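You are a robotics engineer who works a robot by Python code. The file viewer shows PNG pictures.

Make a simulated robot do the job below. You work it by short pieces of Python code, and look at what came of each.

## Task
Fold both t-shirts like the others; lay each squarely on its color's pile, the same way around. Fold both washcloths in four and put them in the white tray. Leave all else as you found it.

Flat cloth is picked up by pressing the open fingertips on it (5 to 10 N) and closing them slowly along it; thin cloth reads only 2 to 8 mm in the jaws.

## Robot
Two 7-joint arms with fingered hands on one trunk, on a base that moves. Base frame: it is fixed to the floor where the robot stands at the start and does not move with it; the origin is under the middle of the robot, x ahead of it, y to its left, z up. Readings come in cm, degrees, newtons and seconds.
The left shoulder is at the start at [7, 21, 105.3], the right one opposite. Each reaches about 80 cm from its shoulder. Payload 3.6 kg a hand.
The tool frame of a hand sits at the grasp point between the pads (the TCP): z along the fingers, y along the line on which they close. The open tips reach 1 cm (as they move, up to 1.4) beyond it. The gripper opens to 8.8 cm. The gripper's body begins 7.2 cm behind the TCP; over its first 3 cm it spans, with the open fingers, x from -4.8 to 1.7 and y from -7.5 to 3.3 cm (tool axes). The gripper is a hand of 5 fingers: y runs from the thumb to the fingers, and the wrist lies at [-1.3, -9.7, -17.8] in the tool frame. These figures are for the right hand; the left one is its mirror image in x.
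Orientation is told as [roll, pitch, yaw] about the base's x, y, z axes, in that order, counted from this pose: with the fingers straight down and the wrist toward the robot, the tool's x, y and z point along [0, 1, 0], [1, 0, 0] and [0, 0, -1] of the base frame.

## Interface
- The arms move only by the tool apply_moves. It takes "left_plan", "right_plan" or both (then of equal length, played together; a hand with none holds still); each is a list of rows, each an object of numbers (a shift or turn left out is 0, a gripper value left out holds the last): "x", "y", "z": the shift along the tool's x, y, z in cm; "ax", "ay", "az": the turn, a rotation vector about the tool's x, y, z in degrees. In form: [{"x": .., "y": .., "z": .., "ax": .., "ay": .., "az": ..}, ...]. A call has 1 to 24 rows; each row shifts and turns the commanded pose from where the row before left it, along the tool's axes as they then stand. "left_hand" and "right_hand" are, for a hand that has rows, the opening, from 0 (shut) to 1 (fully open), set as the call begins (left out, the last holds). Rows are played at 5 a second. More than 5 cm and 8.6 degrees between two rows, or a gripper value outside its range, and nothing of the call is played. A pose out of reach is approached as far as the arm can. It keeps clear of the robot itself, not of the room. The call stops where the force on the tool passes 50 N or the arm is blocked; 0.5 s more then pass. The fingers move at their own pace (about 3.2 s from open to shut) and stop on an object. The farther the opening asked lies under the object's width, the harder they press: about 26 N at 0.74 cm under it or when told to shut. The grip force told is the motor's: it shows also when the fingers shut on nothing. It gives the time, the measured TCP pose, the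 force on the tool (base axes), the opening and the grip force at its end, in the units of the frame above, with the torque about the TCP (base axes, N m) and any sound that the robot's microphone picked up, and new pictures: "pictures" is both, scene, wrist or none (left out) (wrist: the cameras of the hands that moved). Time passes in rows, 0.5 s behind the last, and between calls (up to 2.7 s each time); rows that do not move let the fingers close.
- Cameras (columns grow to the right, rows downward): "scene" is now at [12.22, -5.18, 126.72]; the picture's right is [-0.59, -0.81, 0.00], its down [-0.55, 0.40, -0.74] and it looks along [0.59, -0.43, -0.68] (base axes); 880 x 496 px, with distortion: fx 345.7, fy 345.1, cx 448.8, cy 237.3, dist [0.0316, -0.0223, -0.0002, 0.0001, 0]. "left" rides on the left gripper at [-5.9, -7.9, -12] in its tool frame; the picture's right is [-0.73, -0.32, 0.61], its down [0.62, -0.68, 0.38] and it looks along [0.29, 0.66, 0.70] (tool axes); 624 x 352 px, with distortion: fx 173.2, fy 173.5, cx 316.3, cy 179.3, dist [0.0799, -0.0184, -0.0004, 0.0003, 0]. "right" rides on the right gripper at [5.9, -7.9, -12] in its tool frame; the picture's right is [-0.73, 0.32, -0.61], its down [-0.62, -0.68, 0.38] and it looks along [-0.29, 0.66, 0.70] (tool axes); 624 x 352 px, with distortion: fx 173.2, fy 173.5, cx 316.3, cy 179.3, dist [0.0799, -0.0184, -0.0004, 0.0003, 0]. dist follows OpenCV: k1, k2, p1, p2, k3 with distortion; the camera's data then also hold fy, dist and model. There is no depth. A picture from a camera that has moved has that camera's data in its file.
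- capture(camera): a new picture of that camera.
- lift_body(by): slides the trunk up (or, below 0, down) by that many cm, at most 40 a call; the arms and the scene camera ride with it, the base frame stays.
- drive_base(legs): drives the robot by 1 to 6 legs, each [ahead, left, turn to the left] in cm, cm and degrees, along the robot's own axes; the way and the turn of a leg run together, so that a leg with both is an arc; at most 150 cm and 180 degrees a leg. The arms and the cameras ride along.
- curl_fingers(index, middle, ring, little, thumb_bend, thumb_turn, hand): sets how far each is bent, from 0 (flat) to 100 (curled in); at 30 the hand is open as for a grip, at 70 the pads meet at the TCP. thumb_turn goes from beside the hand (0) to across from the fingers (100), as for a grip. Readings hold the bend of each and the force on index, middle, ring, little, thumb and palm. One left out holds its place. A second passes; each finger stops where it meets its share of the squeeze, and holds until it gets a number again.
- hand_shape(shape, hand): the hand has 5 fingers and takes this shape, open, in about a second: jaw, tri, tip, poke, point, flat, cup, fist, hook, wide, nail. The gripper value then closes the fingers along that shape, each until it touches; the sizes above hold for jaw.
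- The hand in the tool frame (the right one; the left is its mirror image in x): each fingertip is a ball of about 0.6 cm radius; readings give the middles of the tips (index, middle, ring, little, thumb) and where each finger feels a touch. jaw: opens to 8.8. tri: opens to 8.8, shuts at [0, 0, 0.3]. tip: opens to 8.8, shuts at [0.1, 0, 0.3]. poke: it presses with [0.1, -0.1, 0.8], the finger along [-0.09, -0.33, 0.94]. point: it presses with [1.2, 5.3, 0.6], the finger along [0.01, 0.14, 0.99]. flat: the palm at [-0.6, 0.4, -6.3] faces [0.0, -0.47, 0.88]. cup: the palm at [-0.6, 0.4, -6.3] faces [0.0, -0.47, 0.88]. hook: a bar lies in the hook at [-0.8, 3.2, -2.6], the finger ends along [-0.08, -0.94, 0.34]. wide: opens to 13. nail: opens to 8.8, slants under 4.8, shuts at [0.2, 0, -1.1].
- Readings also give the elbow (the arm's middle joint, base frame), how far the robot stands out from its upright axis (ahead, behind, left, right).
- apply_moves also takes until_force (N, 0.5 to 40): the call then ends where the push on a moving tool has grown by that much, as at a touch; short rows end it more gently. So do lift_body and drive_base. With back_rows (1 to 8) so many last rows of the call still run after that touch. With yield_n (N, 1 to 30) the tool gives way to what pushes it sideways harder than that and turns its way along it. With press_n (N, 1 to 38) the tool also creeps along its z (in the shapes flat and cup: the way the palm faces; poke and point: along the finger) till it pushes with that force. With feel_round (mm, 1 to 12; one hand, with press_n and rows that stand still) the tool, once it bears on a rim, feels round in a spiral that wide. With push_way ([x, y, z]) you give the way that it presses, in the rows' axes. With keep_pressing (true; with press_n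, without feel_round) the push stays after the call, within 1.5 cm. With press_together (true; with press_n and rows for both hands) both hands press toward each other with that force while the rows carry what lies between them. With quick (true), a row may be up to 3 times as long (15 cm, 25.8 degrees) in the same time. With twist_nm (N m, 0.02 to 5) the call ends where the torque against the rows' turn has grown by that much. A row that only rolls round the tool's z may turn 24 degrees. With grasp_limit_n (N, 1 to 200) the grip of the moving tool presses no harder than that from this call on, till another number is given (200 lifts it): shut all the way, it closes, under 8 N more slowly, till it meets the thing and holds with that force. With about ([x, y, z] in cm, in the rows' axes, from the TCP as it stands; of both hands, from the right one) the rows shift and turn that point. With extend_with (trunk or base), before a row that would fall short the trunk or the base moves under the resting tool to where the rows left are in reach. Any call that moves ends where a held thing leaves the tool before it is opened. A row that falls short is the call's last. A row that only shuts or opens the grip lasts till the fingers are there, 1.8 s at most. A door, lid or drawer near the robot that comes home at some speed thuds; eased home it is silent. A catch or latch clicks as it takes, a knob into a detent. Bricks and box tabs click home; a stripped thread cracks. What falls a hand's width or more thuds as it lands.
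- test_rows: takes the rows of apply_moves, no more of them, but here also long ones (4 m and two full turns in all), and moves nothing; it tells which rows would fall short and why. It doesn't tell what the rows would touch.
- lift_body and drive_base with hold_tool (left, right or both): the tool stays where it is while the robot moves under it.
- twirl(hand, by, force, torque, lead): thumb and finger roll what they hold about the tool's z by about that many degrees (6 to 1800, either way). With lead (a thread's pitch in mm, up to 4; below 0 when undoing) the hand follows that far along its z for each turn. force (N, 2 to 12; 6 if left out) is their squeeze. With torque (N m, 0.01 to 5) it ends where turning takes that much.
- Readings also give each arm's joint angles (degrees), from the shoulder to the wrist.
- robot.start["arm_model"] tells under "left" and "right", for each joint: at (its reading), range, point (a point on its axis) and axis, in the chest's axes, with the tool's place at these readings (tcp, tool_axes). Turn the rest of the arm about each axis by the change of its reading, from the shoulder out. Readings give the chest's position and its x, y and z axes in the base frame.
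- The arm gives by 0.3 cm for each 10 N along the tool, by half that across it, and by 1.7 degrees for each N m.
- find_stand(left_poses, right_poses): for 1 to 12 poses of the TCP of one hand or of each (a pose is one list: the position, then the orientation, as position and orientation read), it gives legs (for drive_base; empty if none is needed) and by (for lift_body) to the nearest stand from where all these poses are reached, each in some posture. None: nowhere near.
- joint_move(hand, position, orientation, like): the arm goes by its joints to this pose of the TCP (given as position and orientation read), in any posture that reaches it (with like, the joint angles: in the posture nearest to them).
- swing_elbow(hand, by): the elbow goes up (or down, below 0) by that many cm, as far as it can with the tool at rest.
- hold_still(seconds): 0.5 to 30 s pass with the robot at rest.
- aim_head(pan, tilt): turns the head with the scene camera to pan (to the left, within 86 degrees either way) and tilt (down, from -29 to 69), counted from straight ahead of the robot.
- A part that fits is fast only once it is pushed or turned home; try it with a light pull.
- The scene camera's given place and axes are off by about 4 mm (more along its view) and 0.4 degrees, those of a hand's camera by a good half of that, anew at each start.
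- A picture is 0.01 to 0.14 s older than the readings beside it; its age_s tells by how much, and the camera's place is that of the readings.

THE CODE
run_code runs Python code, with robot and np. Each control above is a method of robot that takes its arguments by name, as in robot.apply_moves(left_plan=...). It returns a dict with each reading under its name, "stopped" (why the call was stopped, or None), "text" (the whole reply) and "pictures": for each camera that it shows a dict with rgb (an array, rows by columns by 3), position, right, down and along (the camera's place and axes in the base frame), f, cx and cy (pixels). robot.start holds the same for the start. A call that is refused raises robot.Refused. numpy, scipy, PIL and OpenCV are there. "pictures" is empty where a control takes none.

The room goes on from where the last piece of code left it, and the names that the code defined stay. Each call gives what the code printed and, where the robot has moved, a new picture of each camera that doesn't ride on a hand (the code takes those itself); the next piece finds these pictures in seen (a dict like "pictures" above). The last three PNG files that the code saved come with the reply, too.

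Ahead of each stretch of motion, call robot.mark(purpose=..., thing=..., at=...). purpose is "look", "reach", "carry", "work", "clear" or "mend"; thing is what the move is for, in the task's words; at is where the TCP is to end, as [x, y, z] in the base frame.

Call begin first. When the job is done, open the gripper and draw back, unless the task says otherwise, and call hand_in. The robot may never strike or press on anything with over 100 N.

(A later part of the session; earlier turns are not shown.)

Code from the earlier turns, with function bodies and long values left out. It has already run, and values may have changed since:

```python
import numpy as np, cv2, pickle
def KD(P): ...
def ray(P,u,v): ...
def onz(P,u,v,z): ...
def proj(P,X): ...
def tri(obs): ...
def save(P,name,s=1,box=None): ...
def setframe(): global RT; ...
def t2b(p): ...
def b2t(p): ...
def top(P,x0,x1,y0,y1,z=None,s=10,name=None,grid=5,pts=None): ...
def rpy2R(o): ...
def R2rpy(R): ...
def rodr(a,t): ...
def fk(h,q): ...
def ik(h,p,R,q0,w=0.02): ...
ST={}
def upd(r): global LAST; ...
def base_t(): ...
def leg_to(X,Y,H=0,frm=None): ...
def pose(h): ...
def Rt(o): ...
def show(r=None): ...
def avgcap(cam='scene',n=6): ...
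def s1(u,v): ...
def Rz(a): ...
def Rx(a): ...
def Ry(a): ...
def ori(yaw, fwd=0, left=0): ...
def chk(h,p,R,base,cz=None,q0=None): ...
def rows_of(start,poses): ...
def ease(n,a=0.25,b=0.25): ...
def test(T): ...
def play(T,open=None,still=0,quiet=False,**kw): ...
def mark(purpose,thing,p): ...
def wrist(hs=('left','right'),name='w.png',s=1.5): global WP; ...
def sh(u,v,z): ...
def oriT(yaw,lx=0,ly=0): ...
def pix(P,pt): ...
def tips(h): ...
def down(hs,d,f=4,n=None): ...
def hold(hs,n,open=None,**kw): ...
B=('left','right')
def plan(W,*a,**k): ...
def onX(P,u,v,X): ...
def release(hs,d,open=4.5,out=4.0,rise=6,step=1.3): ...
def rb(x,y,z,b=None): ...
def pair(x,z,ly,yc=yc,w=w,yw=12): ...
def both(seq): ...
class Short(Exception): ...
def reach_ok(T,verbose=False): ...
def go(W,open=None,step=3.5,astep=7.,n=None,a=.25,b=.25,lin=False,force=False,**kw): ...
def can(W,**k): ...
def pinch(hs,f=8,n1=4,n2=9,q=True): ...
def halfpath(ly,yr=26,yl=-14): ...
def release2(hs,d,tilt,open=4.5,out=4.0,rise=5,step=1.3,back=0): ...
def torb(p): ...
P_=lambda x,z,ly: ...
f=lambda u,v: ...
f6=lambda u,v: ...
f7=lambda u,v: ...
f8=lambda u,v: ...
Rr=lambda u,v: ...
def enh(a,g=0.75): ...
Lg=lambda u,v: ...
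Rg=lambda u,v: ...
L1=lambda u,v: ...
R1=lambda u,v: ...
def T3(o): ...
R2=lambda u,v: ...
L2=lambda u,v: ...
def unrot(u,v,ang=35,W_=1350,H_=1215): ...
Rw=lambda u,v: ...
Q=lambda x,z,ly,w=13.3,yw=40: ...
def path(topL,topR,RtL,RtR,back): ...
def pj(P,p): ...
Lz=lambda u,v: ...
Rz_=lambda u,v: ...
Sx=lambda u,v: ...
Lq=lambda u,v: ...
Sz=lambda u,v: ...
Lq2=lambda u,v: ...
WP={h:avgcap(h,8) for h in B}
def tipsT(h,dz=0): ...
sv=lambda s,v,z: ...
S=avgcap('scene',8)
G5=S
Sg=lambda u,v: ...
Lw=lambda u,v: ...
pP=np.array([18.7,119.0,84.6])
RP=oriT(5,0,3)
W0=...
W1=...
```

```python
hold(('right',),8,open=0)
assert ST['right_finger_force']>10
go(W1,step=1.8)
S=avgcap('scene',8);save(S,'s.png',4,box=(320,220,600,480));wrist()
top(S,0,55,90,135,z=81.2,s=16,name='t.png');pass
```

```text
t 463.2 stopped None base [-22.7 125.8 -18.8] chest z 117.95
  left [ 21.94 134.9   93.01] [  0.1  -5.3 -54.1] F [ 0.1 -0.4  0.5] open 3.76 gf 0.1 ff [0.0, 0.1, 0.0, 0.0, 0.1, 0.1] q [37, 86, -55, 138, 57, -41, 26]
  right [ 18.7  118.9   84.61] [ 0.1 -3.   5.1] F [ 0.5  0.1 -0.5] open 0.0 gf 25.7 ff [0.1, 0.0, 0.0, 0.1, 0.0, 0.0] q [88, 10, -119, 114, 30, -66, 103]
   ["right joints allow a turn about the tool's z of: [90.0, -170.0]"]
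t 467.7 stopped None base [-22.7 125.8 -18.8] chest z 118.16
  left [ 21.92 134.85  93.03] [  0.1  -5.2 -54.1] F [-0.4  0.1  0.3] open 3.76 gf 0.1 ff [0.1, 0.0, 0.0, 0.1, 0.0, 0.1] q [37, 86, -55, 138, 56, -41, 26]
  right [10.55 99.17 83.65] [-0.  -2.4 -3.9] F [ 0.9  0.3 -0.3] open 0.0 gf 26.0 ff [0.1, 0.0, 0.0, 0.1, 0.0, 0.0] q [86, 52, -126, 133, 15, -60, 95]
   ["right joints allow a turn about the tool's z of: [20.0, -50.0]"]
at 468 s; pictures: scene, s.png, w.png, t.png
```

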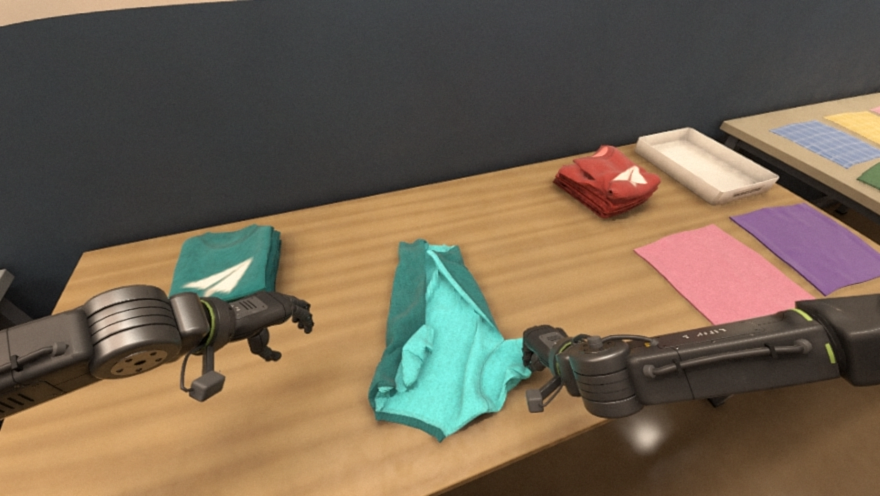

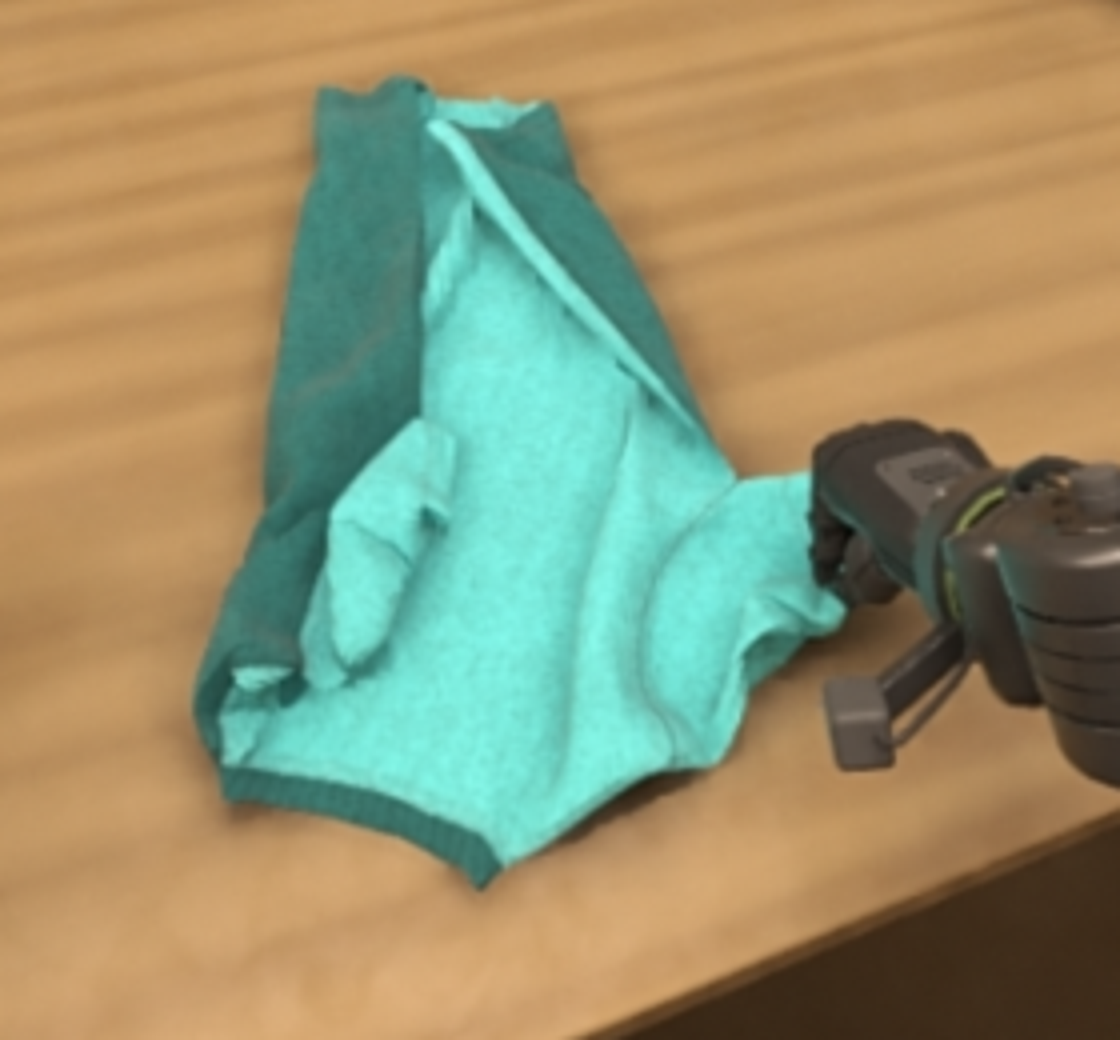

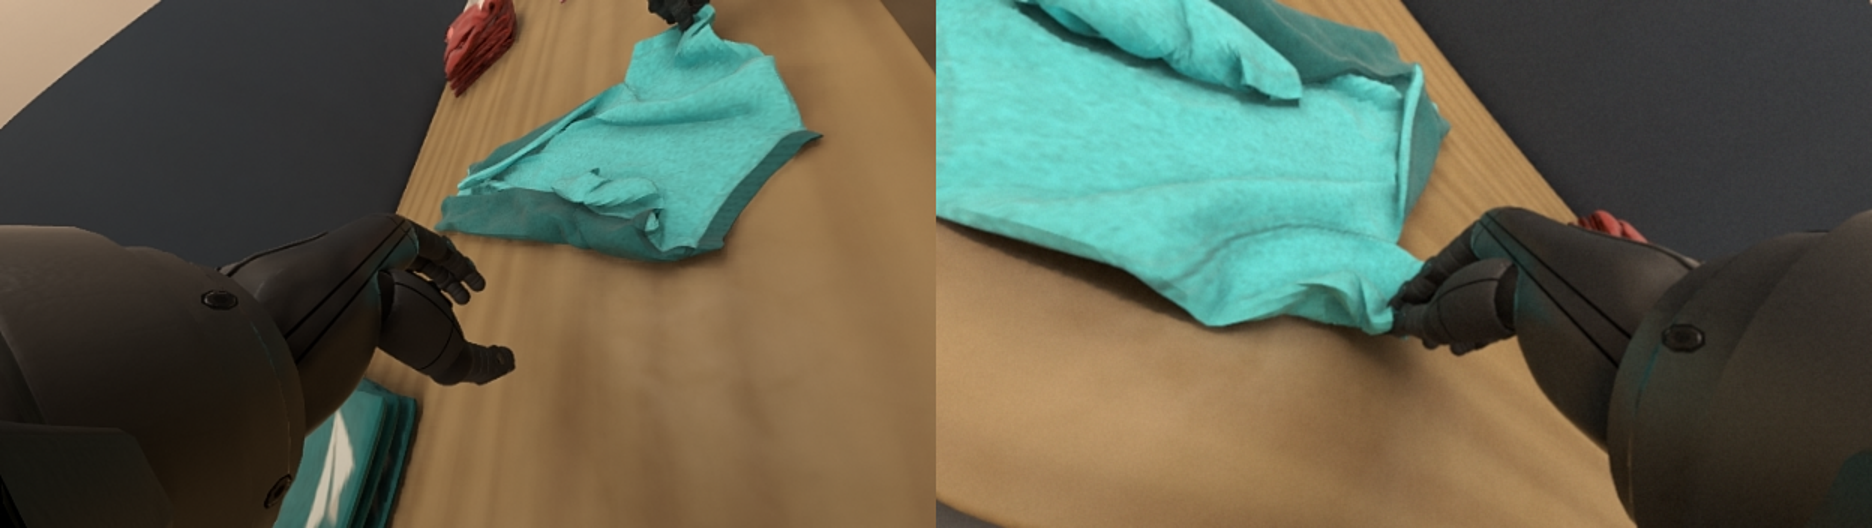

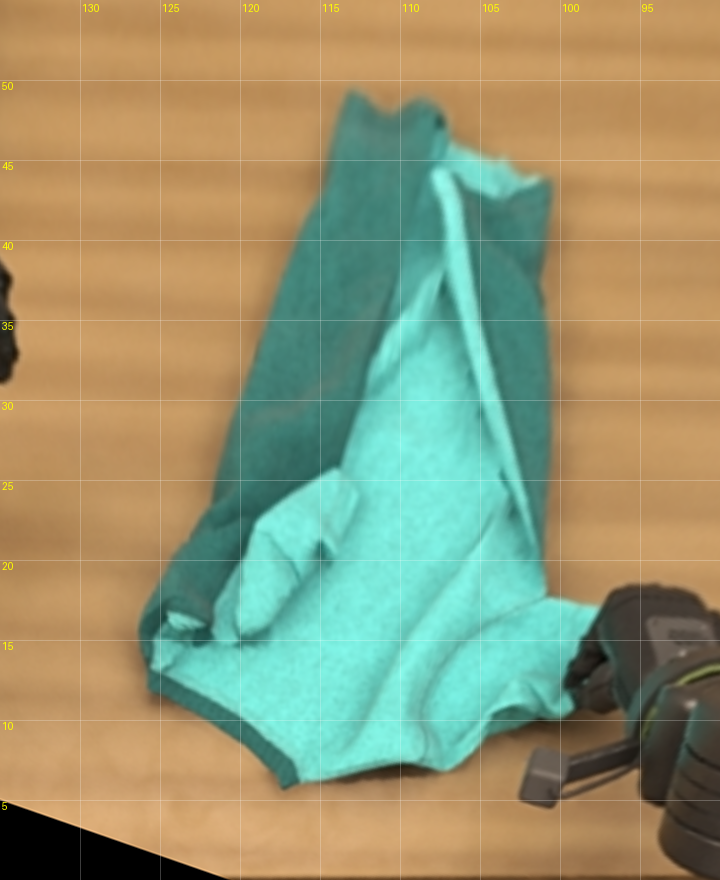

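```python
WQ=dict(WP)
mark('mend','green t-shirt',[19,117,83])
go({'left':[(np.array([19,120.5,87.]),oriT(-42,0,2))]},open=3.8,step=2.8)
WP={h:avgcap(h,8) for h in B}
save(enh(WP['left']['rgb'],.9),'w.png',7,box=(290,110,470,300))
save(enh(S['rgb'],.9),'s.png',14,box=(375,310,455,410))
save(enh(np.concatenate([WQ['left']['rgb'][95:165,355:465],WQ['right']['rgb'][0:70,50:250]],1),.9),'w2.png',6)
```

```text
t 470.4 stopped None base [-22.7 125.8 -18.8] chest z 118.24
  left [ 19.04 120.54  86.99] [ -0.1  -1.9 -41.9] F [-0.4  0.1  0.4] open 3.73 gf 0.1 ff [0.1, 0.1, 0.0, 0.1, 0.0, 0.0] q [37, 46, -64, 132, 24, -76, 52]
  right [10.54 99.16 83.58] [-0.  -2.4 -3.9] F [ 0.6  0.2 -0.3] open 0.0 gf 25.9 ff [0.0, 0.1, 0.0, 0.0, 0.0, 0.0] q [85, 52, -126, 133, 14, -61, 95]
   ["left joints allow a turn about the tool's z of: [230.0, -10.0]"]
at 470 s; pictures: scene, w.png, s.png, w2.png
```

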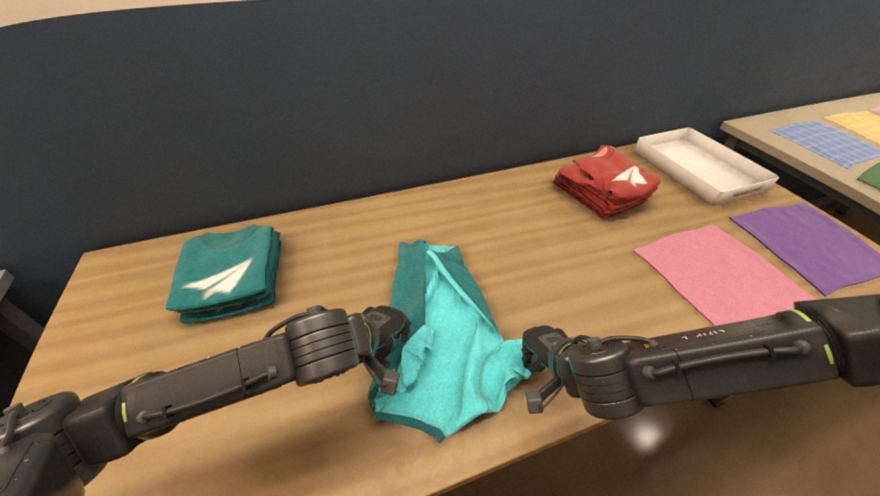

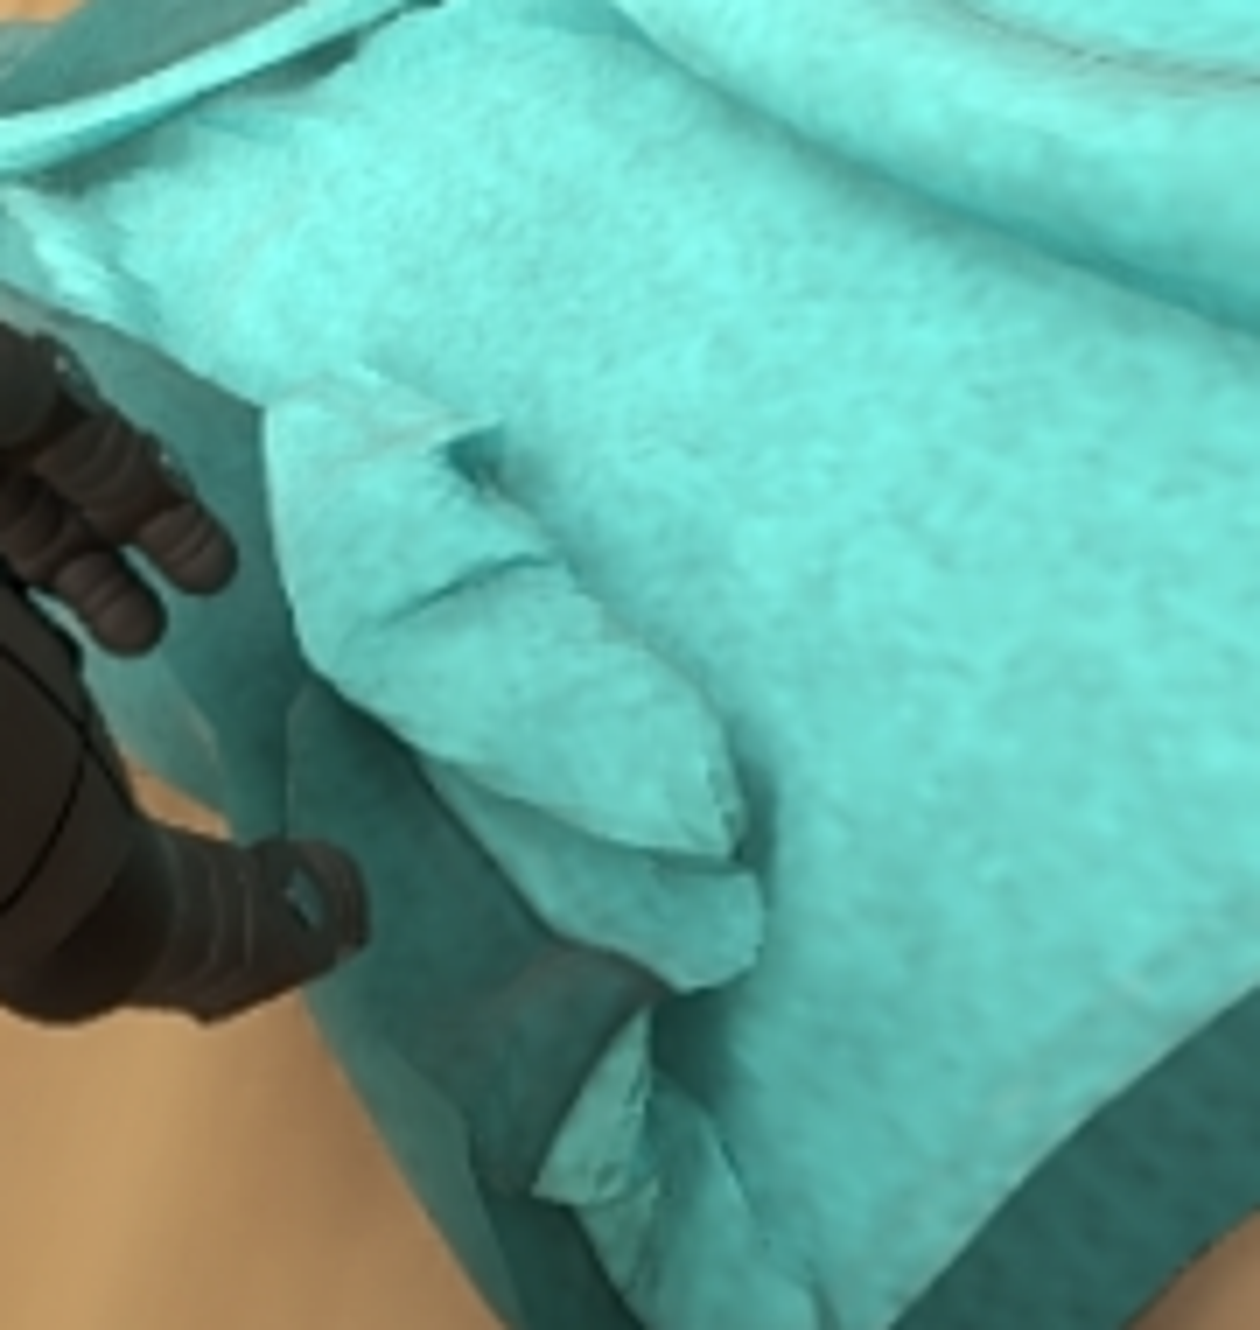

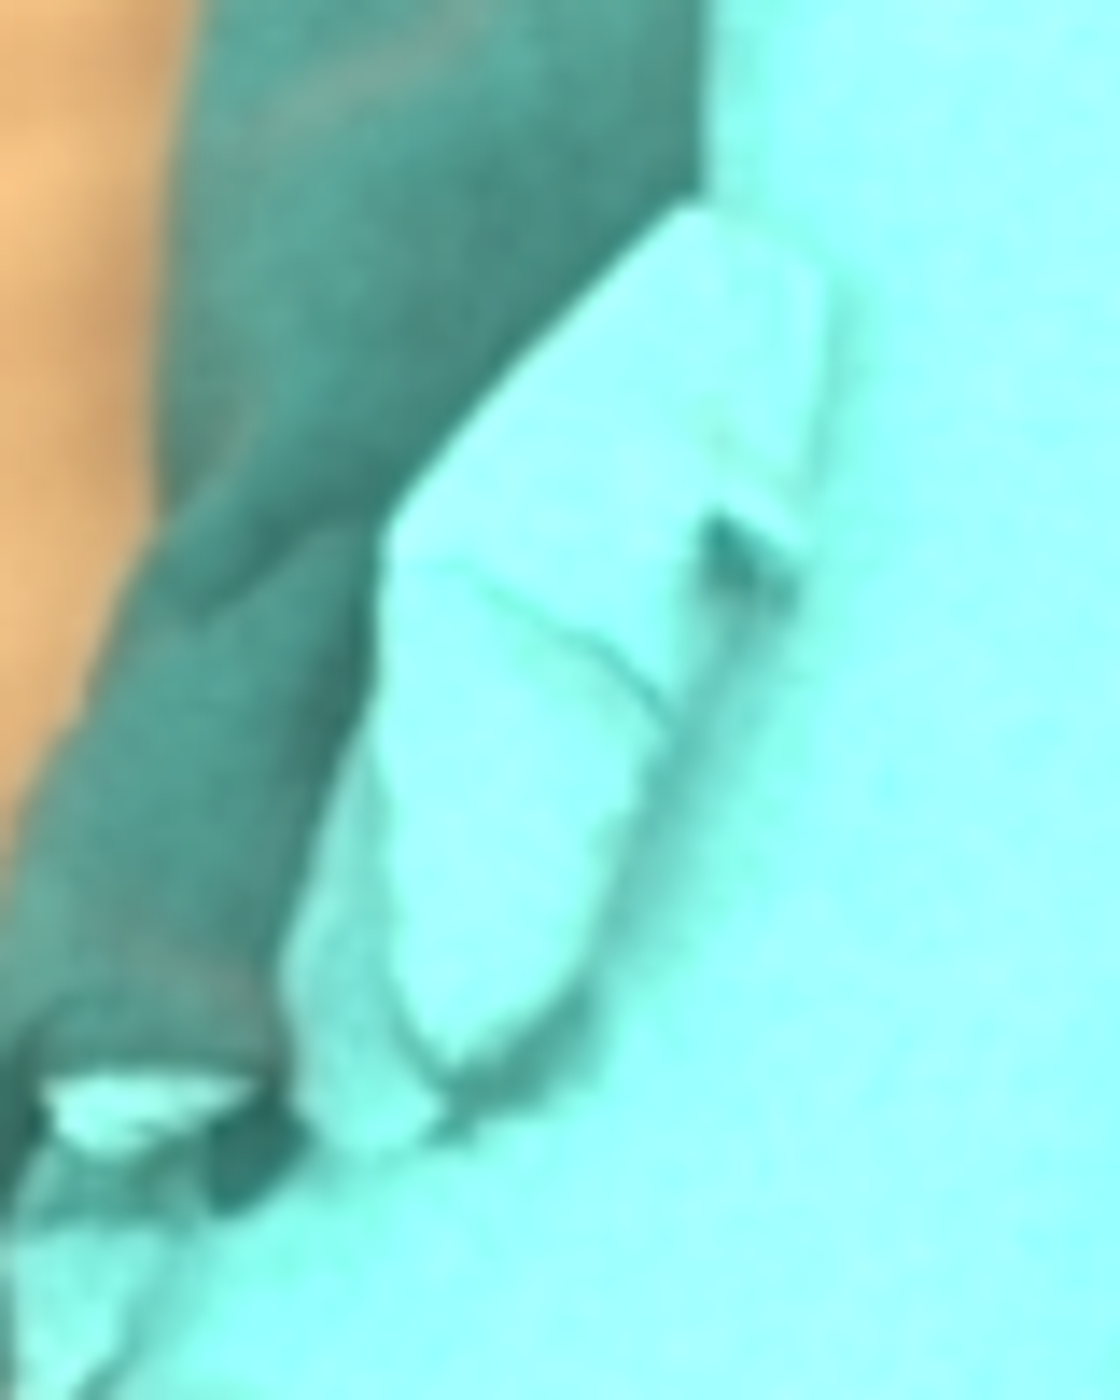

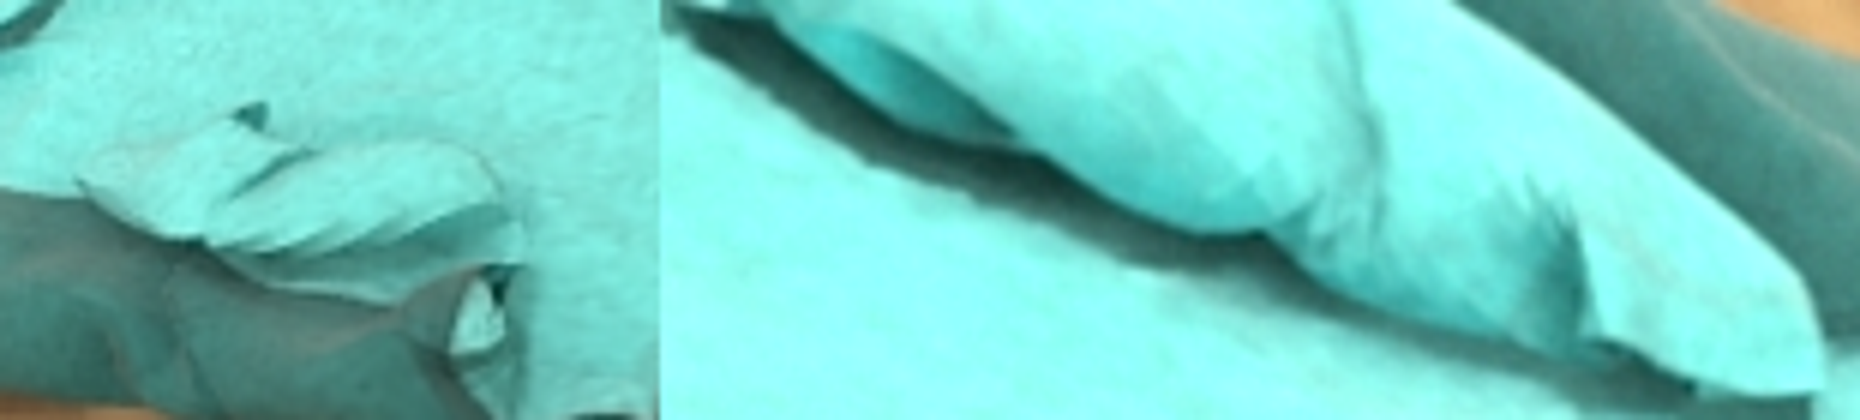

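```python
go({'left':[(np.array([17.2,118.6,84.8]),oriT(-44,0,2)),(np.array([17.0,118.3,82.6]),oriT(-44,0,2))]},step=1.5,quiet=True)
hold(('left',),8,open=0)
assert ST['left_finger_force']>10
W={'left':[(np.array([17.5,121,87.5]),oriT(-42,0,3)),(np.array([18.3,125,89.5]),oriT(-40,0,4)),(np.array([19.3,130,87.]),oriT(-40,0,4)),(np.array([20,133.5,84.]),oriT(-40,0,4))]}
go(W,step=1.6)
S=avgcap('scene',8);save(S,'s.png',4,box=(290,220,590,480));wrist()
top(S,0,55,90,140,z=81.2,s=16,name='t.png');pass
```

```text
t 475.3 stopped None base [-22.7 125.8 -18.8] chest z 118.24
  left [ 16.98 118.35  82.6 ] [  0.   -1.7 -44.1] F [-0.4 -0.3  0.8] open 0.0 gf 26.6 ff [0.0, 0.0, 0.0, 0.1, 0.0, 0.0] q [33, 41, -68, 128, 16, -73, 52]
  right [10.53 99.15 83.58] [ 0.1 -2.4 -3.9] F [ 0.7  0.1 -0.3] open 0.0 gf 25.8 ff [0.1, 0.0, 0.0, 0.0, 0.0, 0.0] q [85, 52, -126, 133, 14, -61, 95]
   ["left joints allow a turn about the tool's z of: [240.0, -10.0]"]
t 479.7 stopped None base [-22.7 125.8 -18.8] chest z 118.26
  left [ 19.96 133.5   83.96] [  0.3  -4.1 -40.1] F [ 0.1 -0.2  0.7] open 0.0 gf 26.3 ff [0.0, 0.0, 0.1, 0.0, 0.0, 0.1] q [23, 74, -60, 136, 19, -50, 56]
  right [10.55 99.2  83.59] [-0.  -2.4 -3.9] F [ 0.7  0.2 -0.2] open 0.0 gf 26.0 ff [0.1, 0.0, 0.0, 0.0, 0.1, 0.0] q [85, 52, -126, 133, 14, -61, 95]
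   ["left joints allow a turn about the tool's z of: [250.0, -30.0]"]
at 480 s; pictures: scene, s.png, w.png, t.png
```

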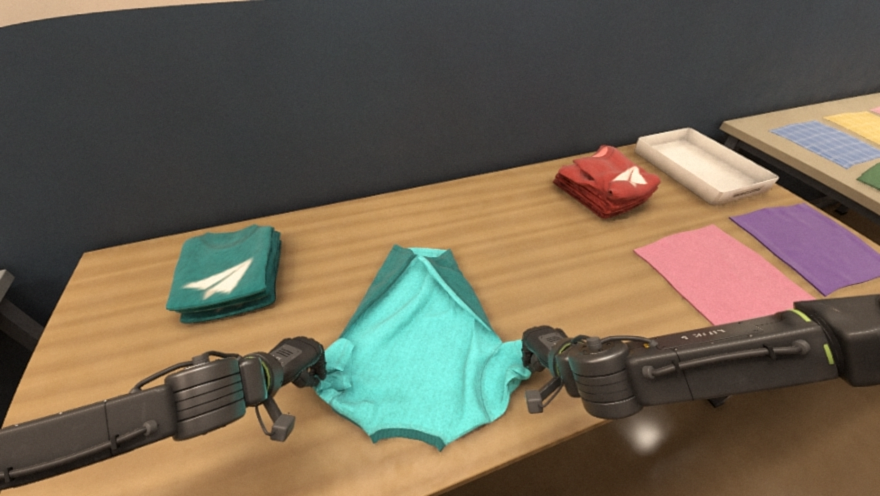

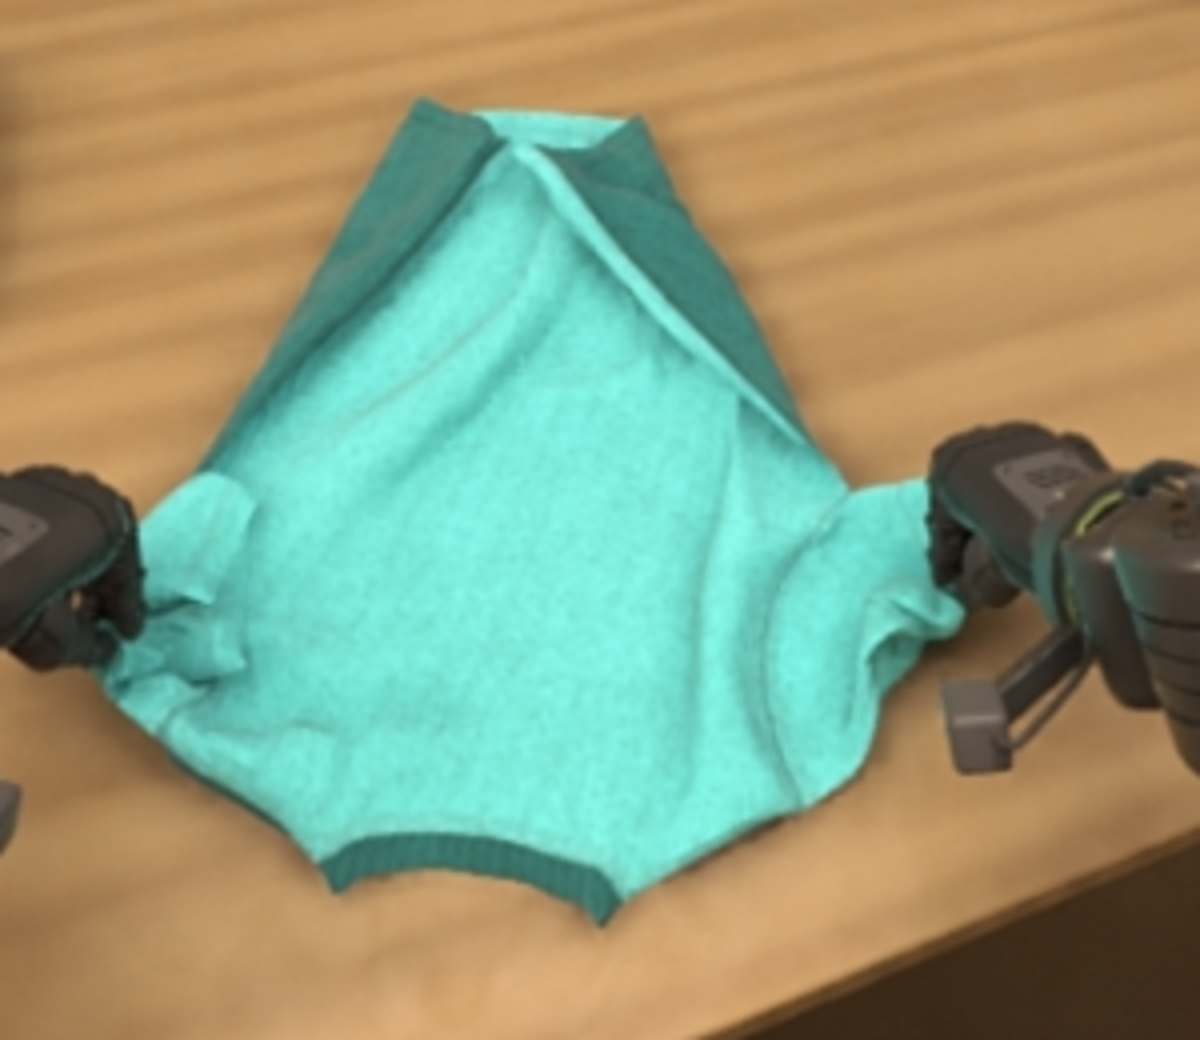

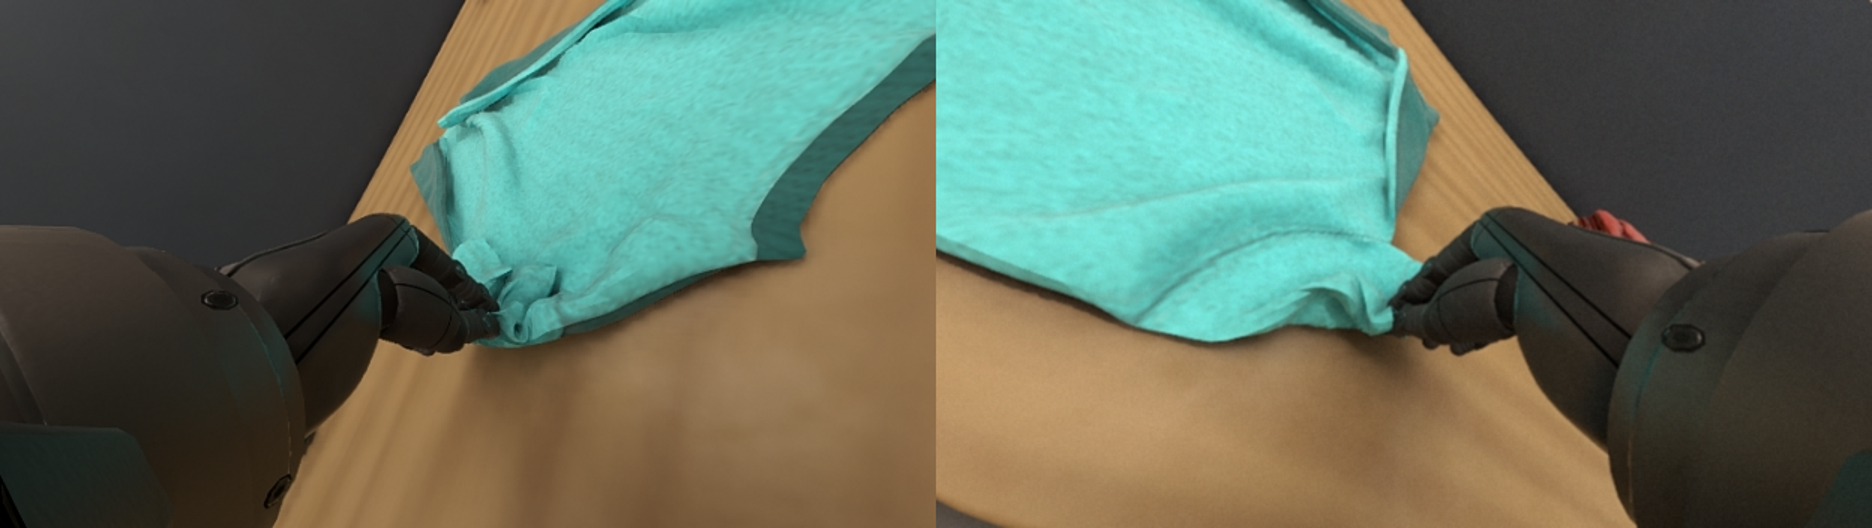

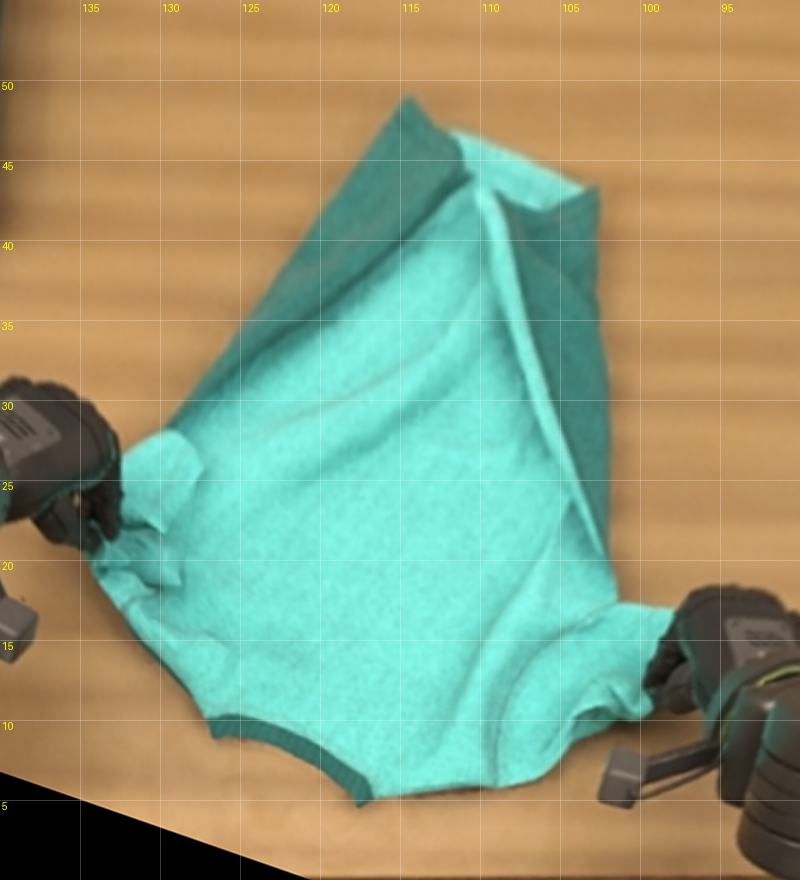

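```python
al=np.radians(-22);a_=np.array([np.cos(al),np.sin(al),0]);n_=np.array([-np.sin(al),np.cos(al),0]);N0=np.array([6.65,122,0])
mark('work','green t-shirt',sv(8,2,83.5))
go({'left':[sv(8.1,16.3,83.3)],'right':[sv(12,-21.2,83)]},n=3,quiet=True)
go({'left':[(sv(8,13,85.6),oriT(-40,0,4)),(sv(8,8,86),oriT(-40,0,4)),(sv(8,4,85),oriT(-40,0,4))]},step=1.5)
S=avgcap('scene',8);save(S,'s.png',4,box=(290,220,590,480));wrist()
top(S,0,55,90,140,z=81.2,s=16,name='t.png',pts=[sv(s,v,0) for s in (0,5,10,20,30,40) for v in (8.5,-8.5)]);pass
```

```text
t 483.5 stopped None base [-22.7 125.8 -18.8] chest z 118.31
  left [ 15.55 122.68  85.09] [ -0.1  -4.2 -40. ] F [0.1 0.2 0.1] open 0.0 gf 26.3 ff [0.0, 0.0, 0.1, 0.0, 0.1, 0.1] q [28, 49, -65, 138, 12, -75, 57]
  right [ 9.79 97.81 83.02] [ 0.1 -2.4 -3.9] F [ 0.9  0.3 -0.3] open 0.0 gf 25.6 ff [0.1, 0.0, 0.1, 0.0, 0.0, 0.1] q [82, 56, -123, 133, 13, -59, 92]
   ["left joints allow a turn about the tool's z of: [270.0, 0.0]"]
at 483 s; pictures: scene, s.png, w.png, t.png
```

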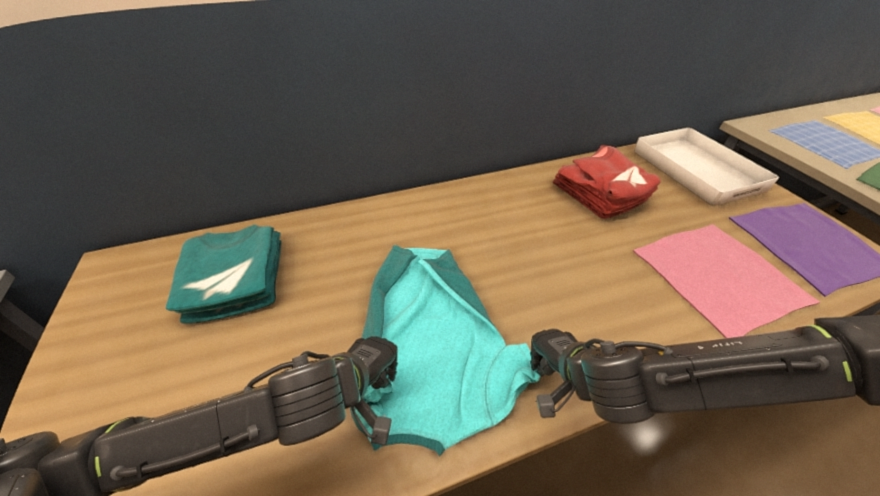

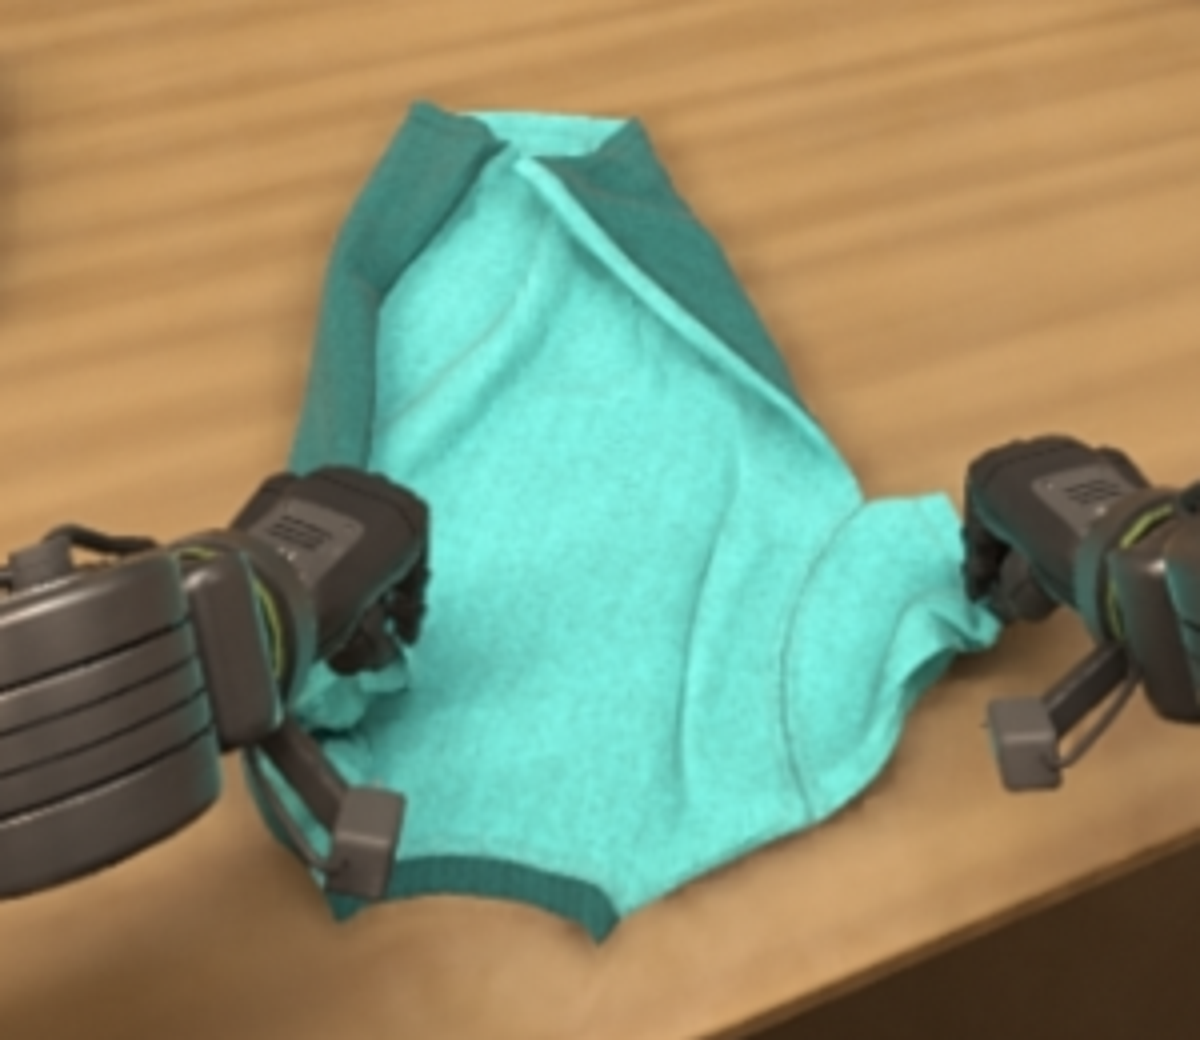

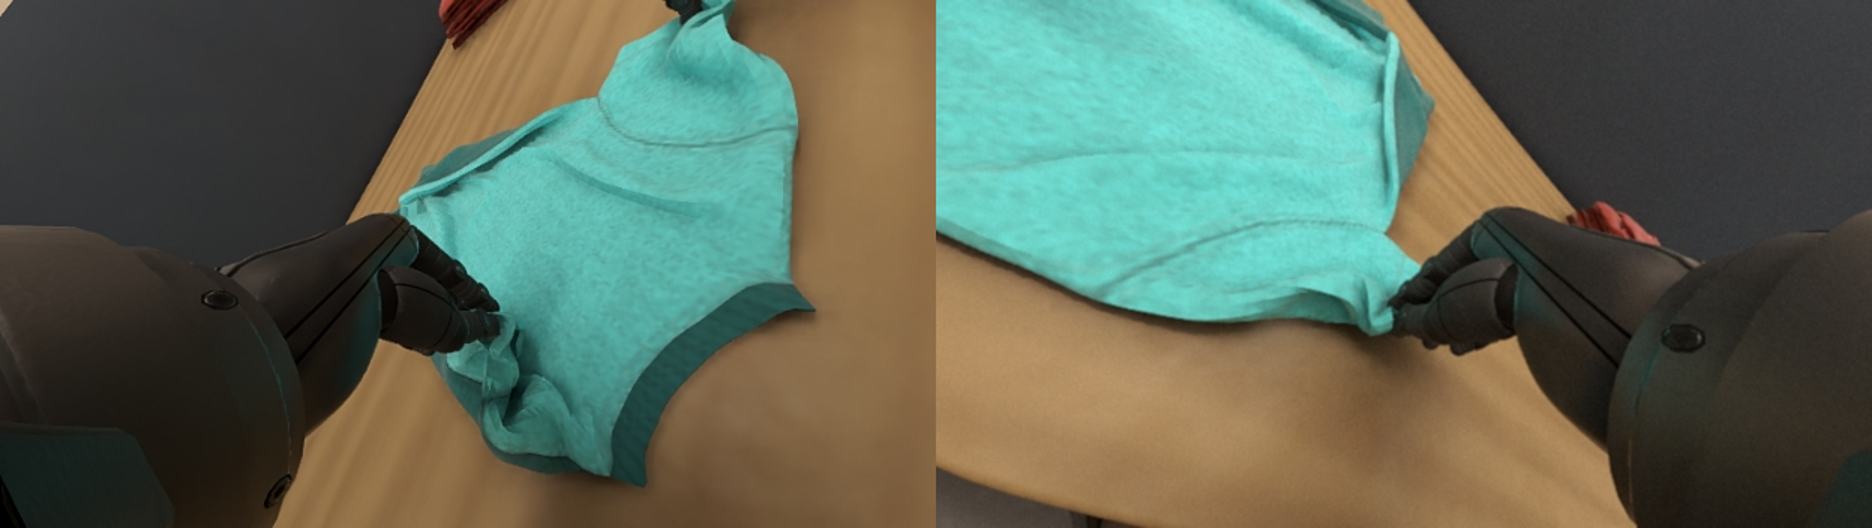

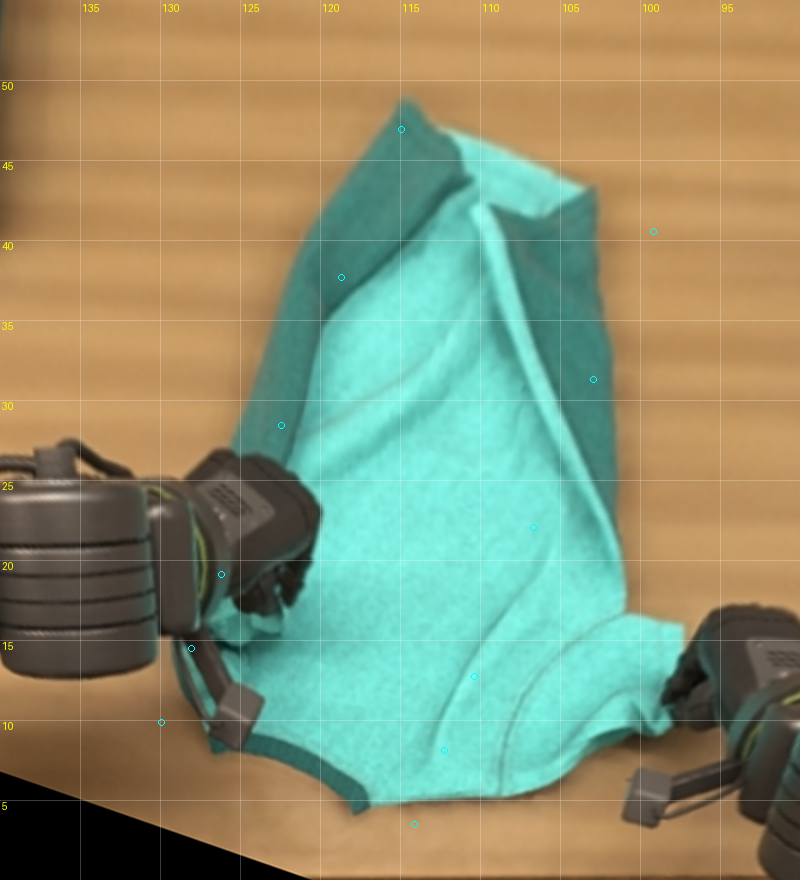

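```python
go({'left':[(sv(8,2,84.4),oriT(-40,0,4)),(sv(8,0.5,83.3),oriT(-40,0,4))]},n=4,quiet=True)
wrist(('left',),name='w0.png',s=2)
S=avgcap('scene',8);save(S,'s.png',4,box=(290,220,590,480))
top(S,0,55,90,140,z=81.2,s=16,name='t.png',pts=[sv(s,v,0) for s in (0,5,10,20,30,40) for v in (8.5,-8.5)]);pass
```

```text
at 485 s; pictures: scene, w0.png, s.png, t.png
```

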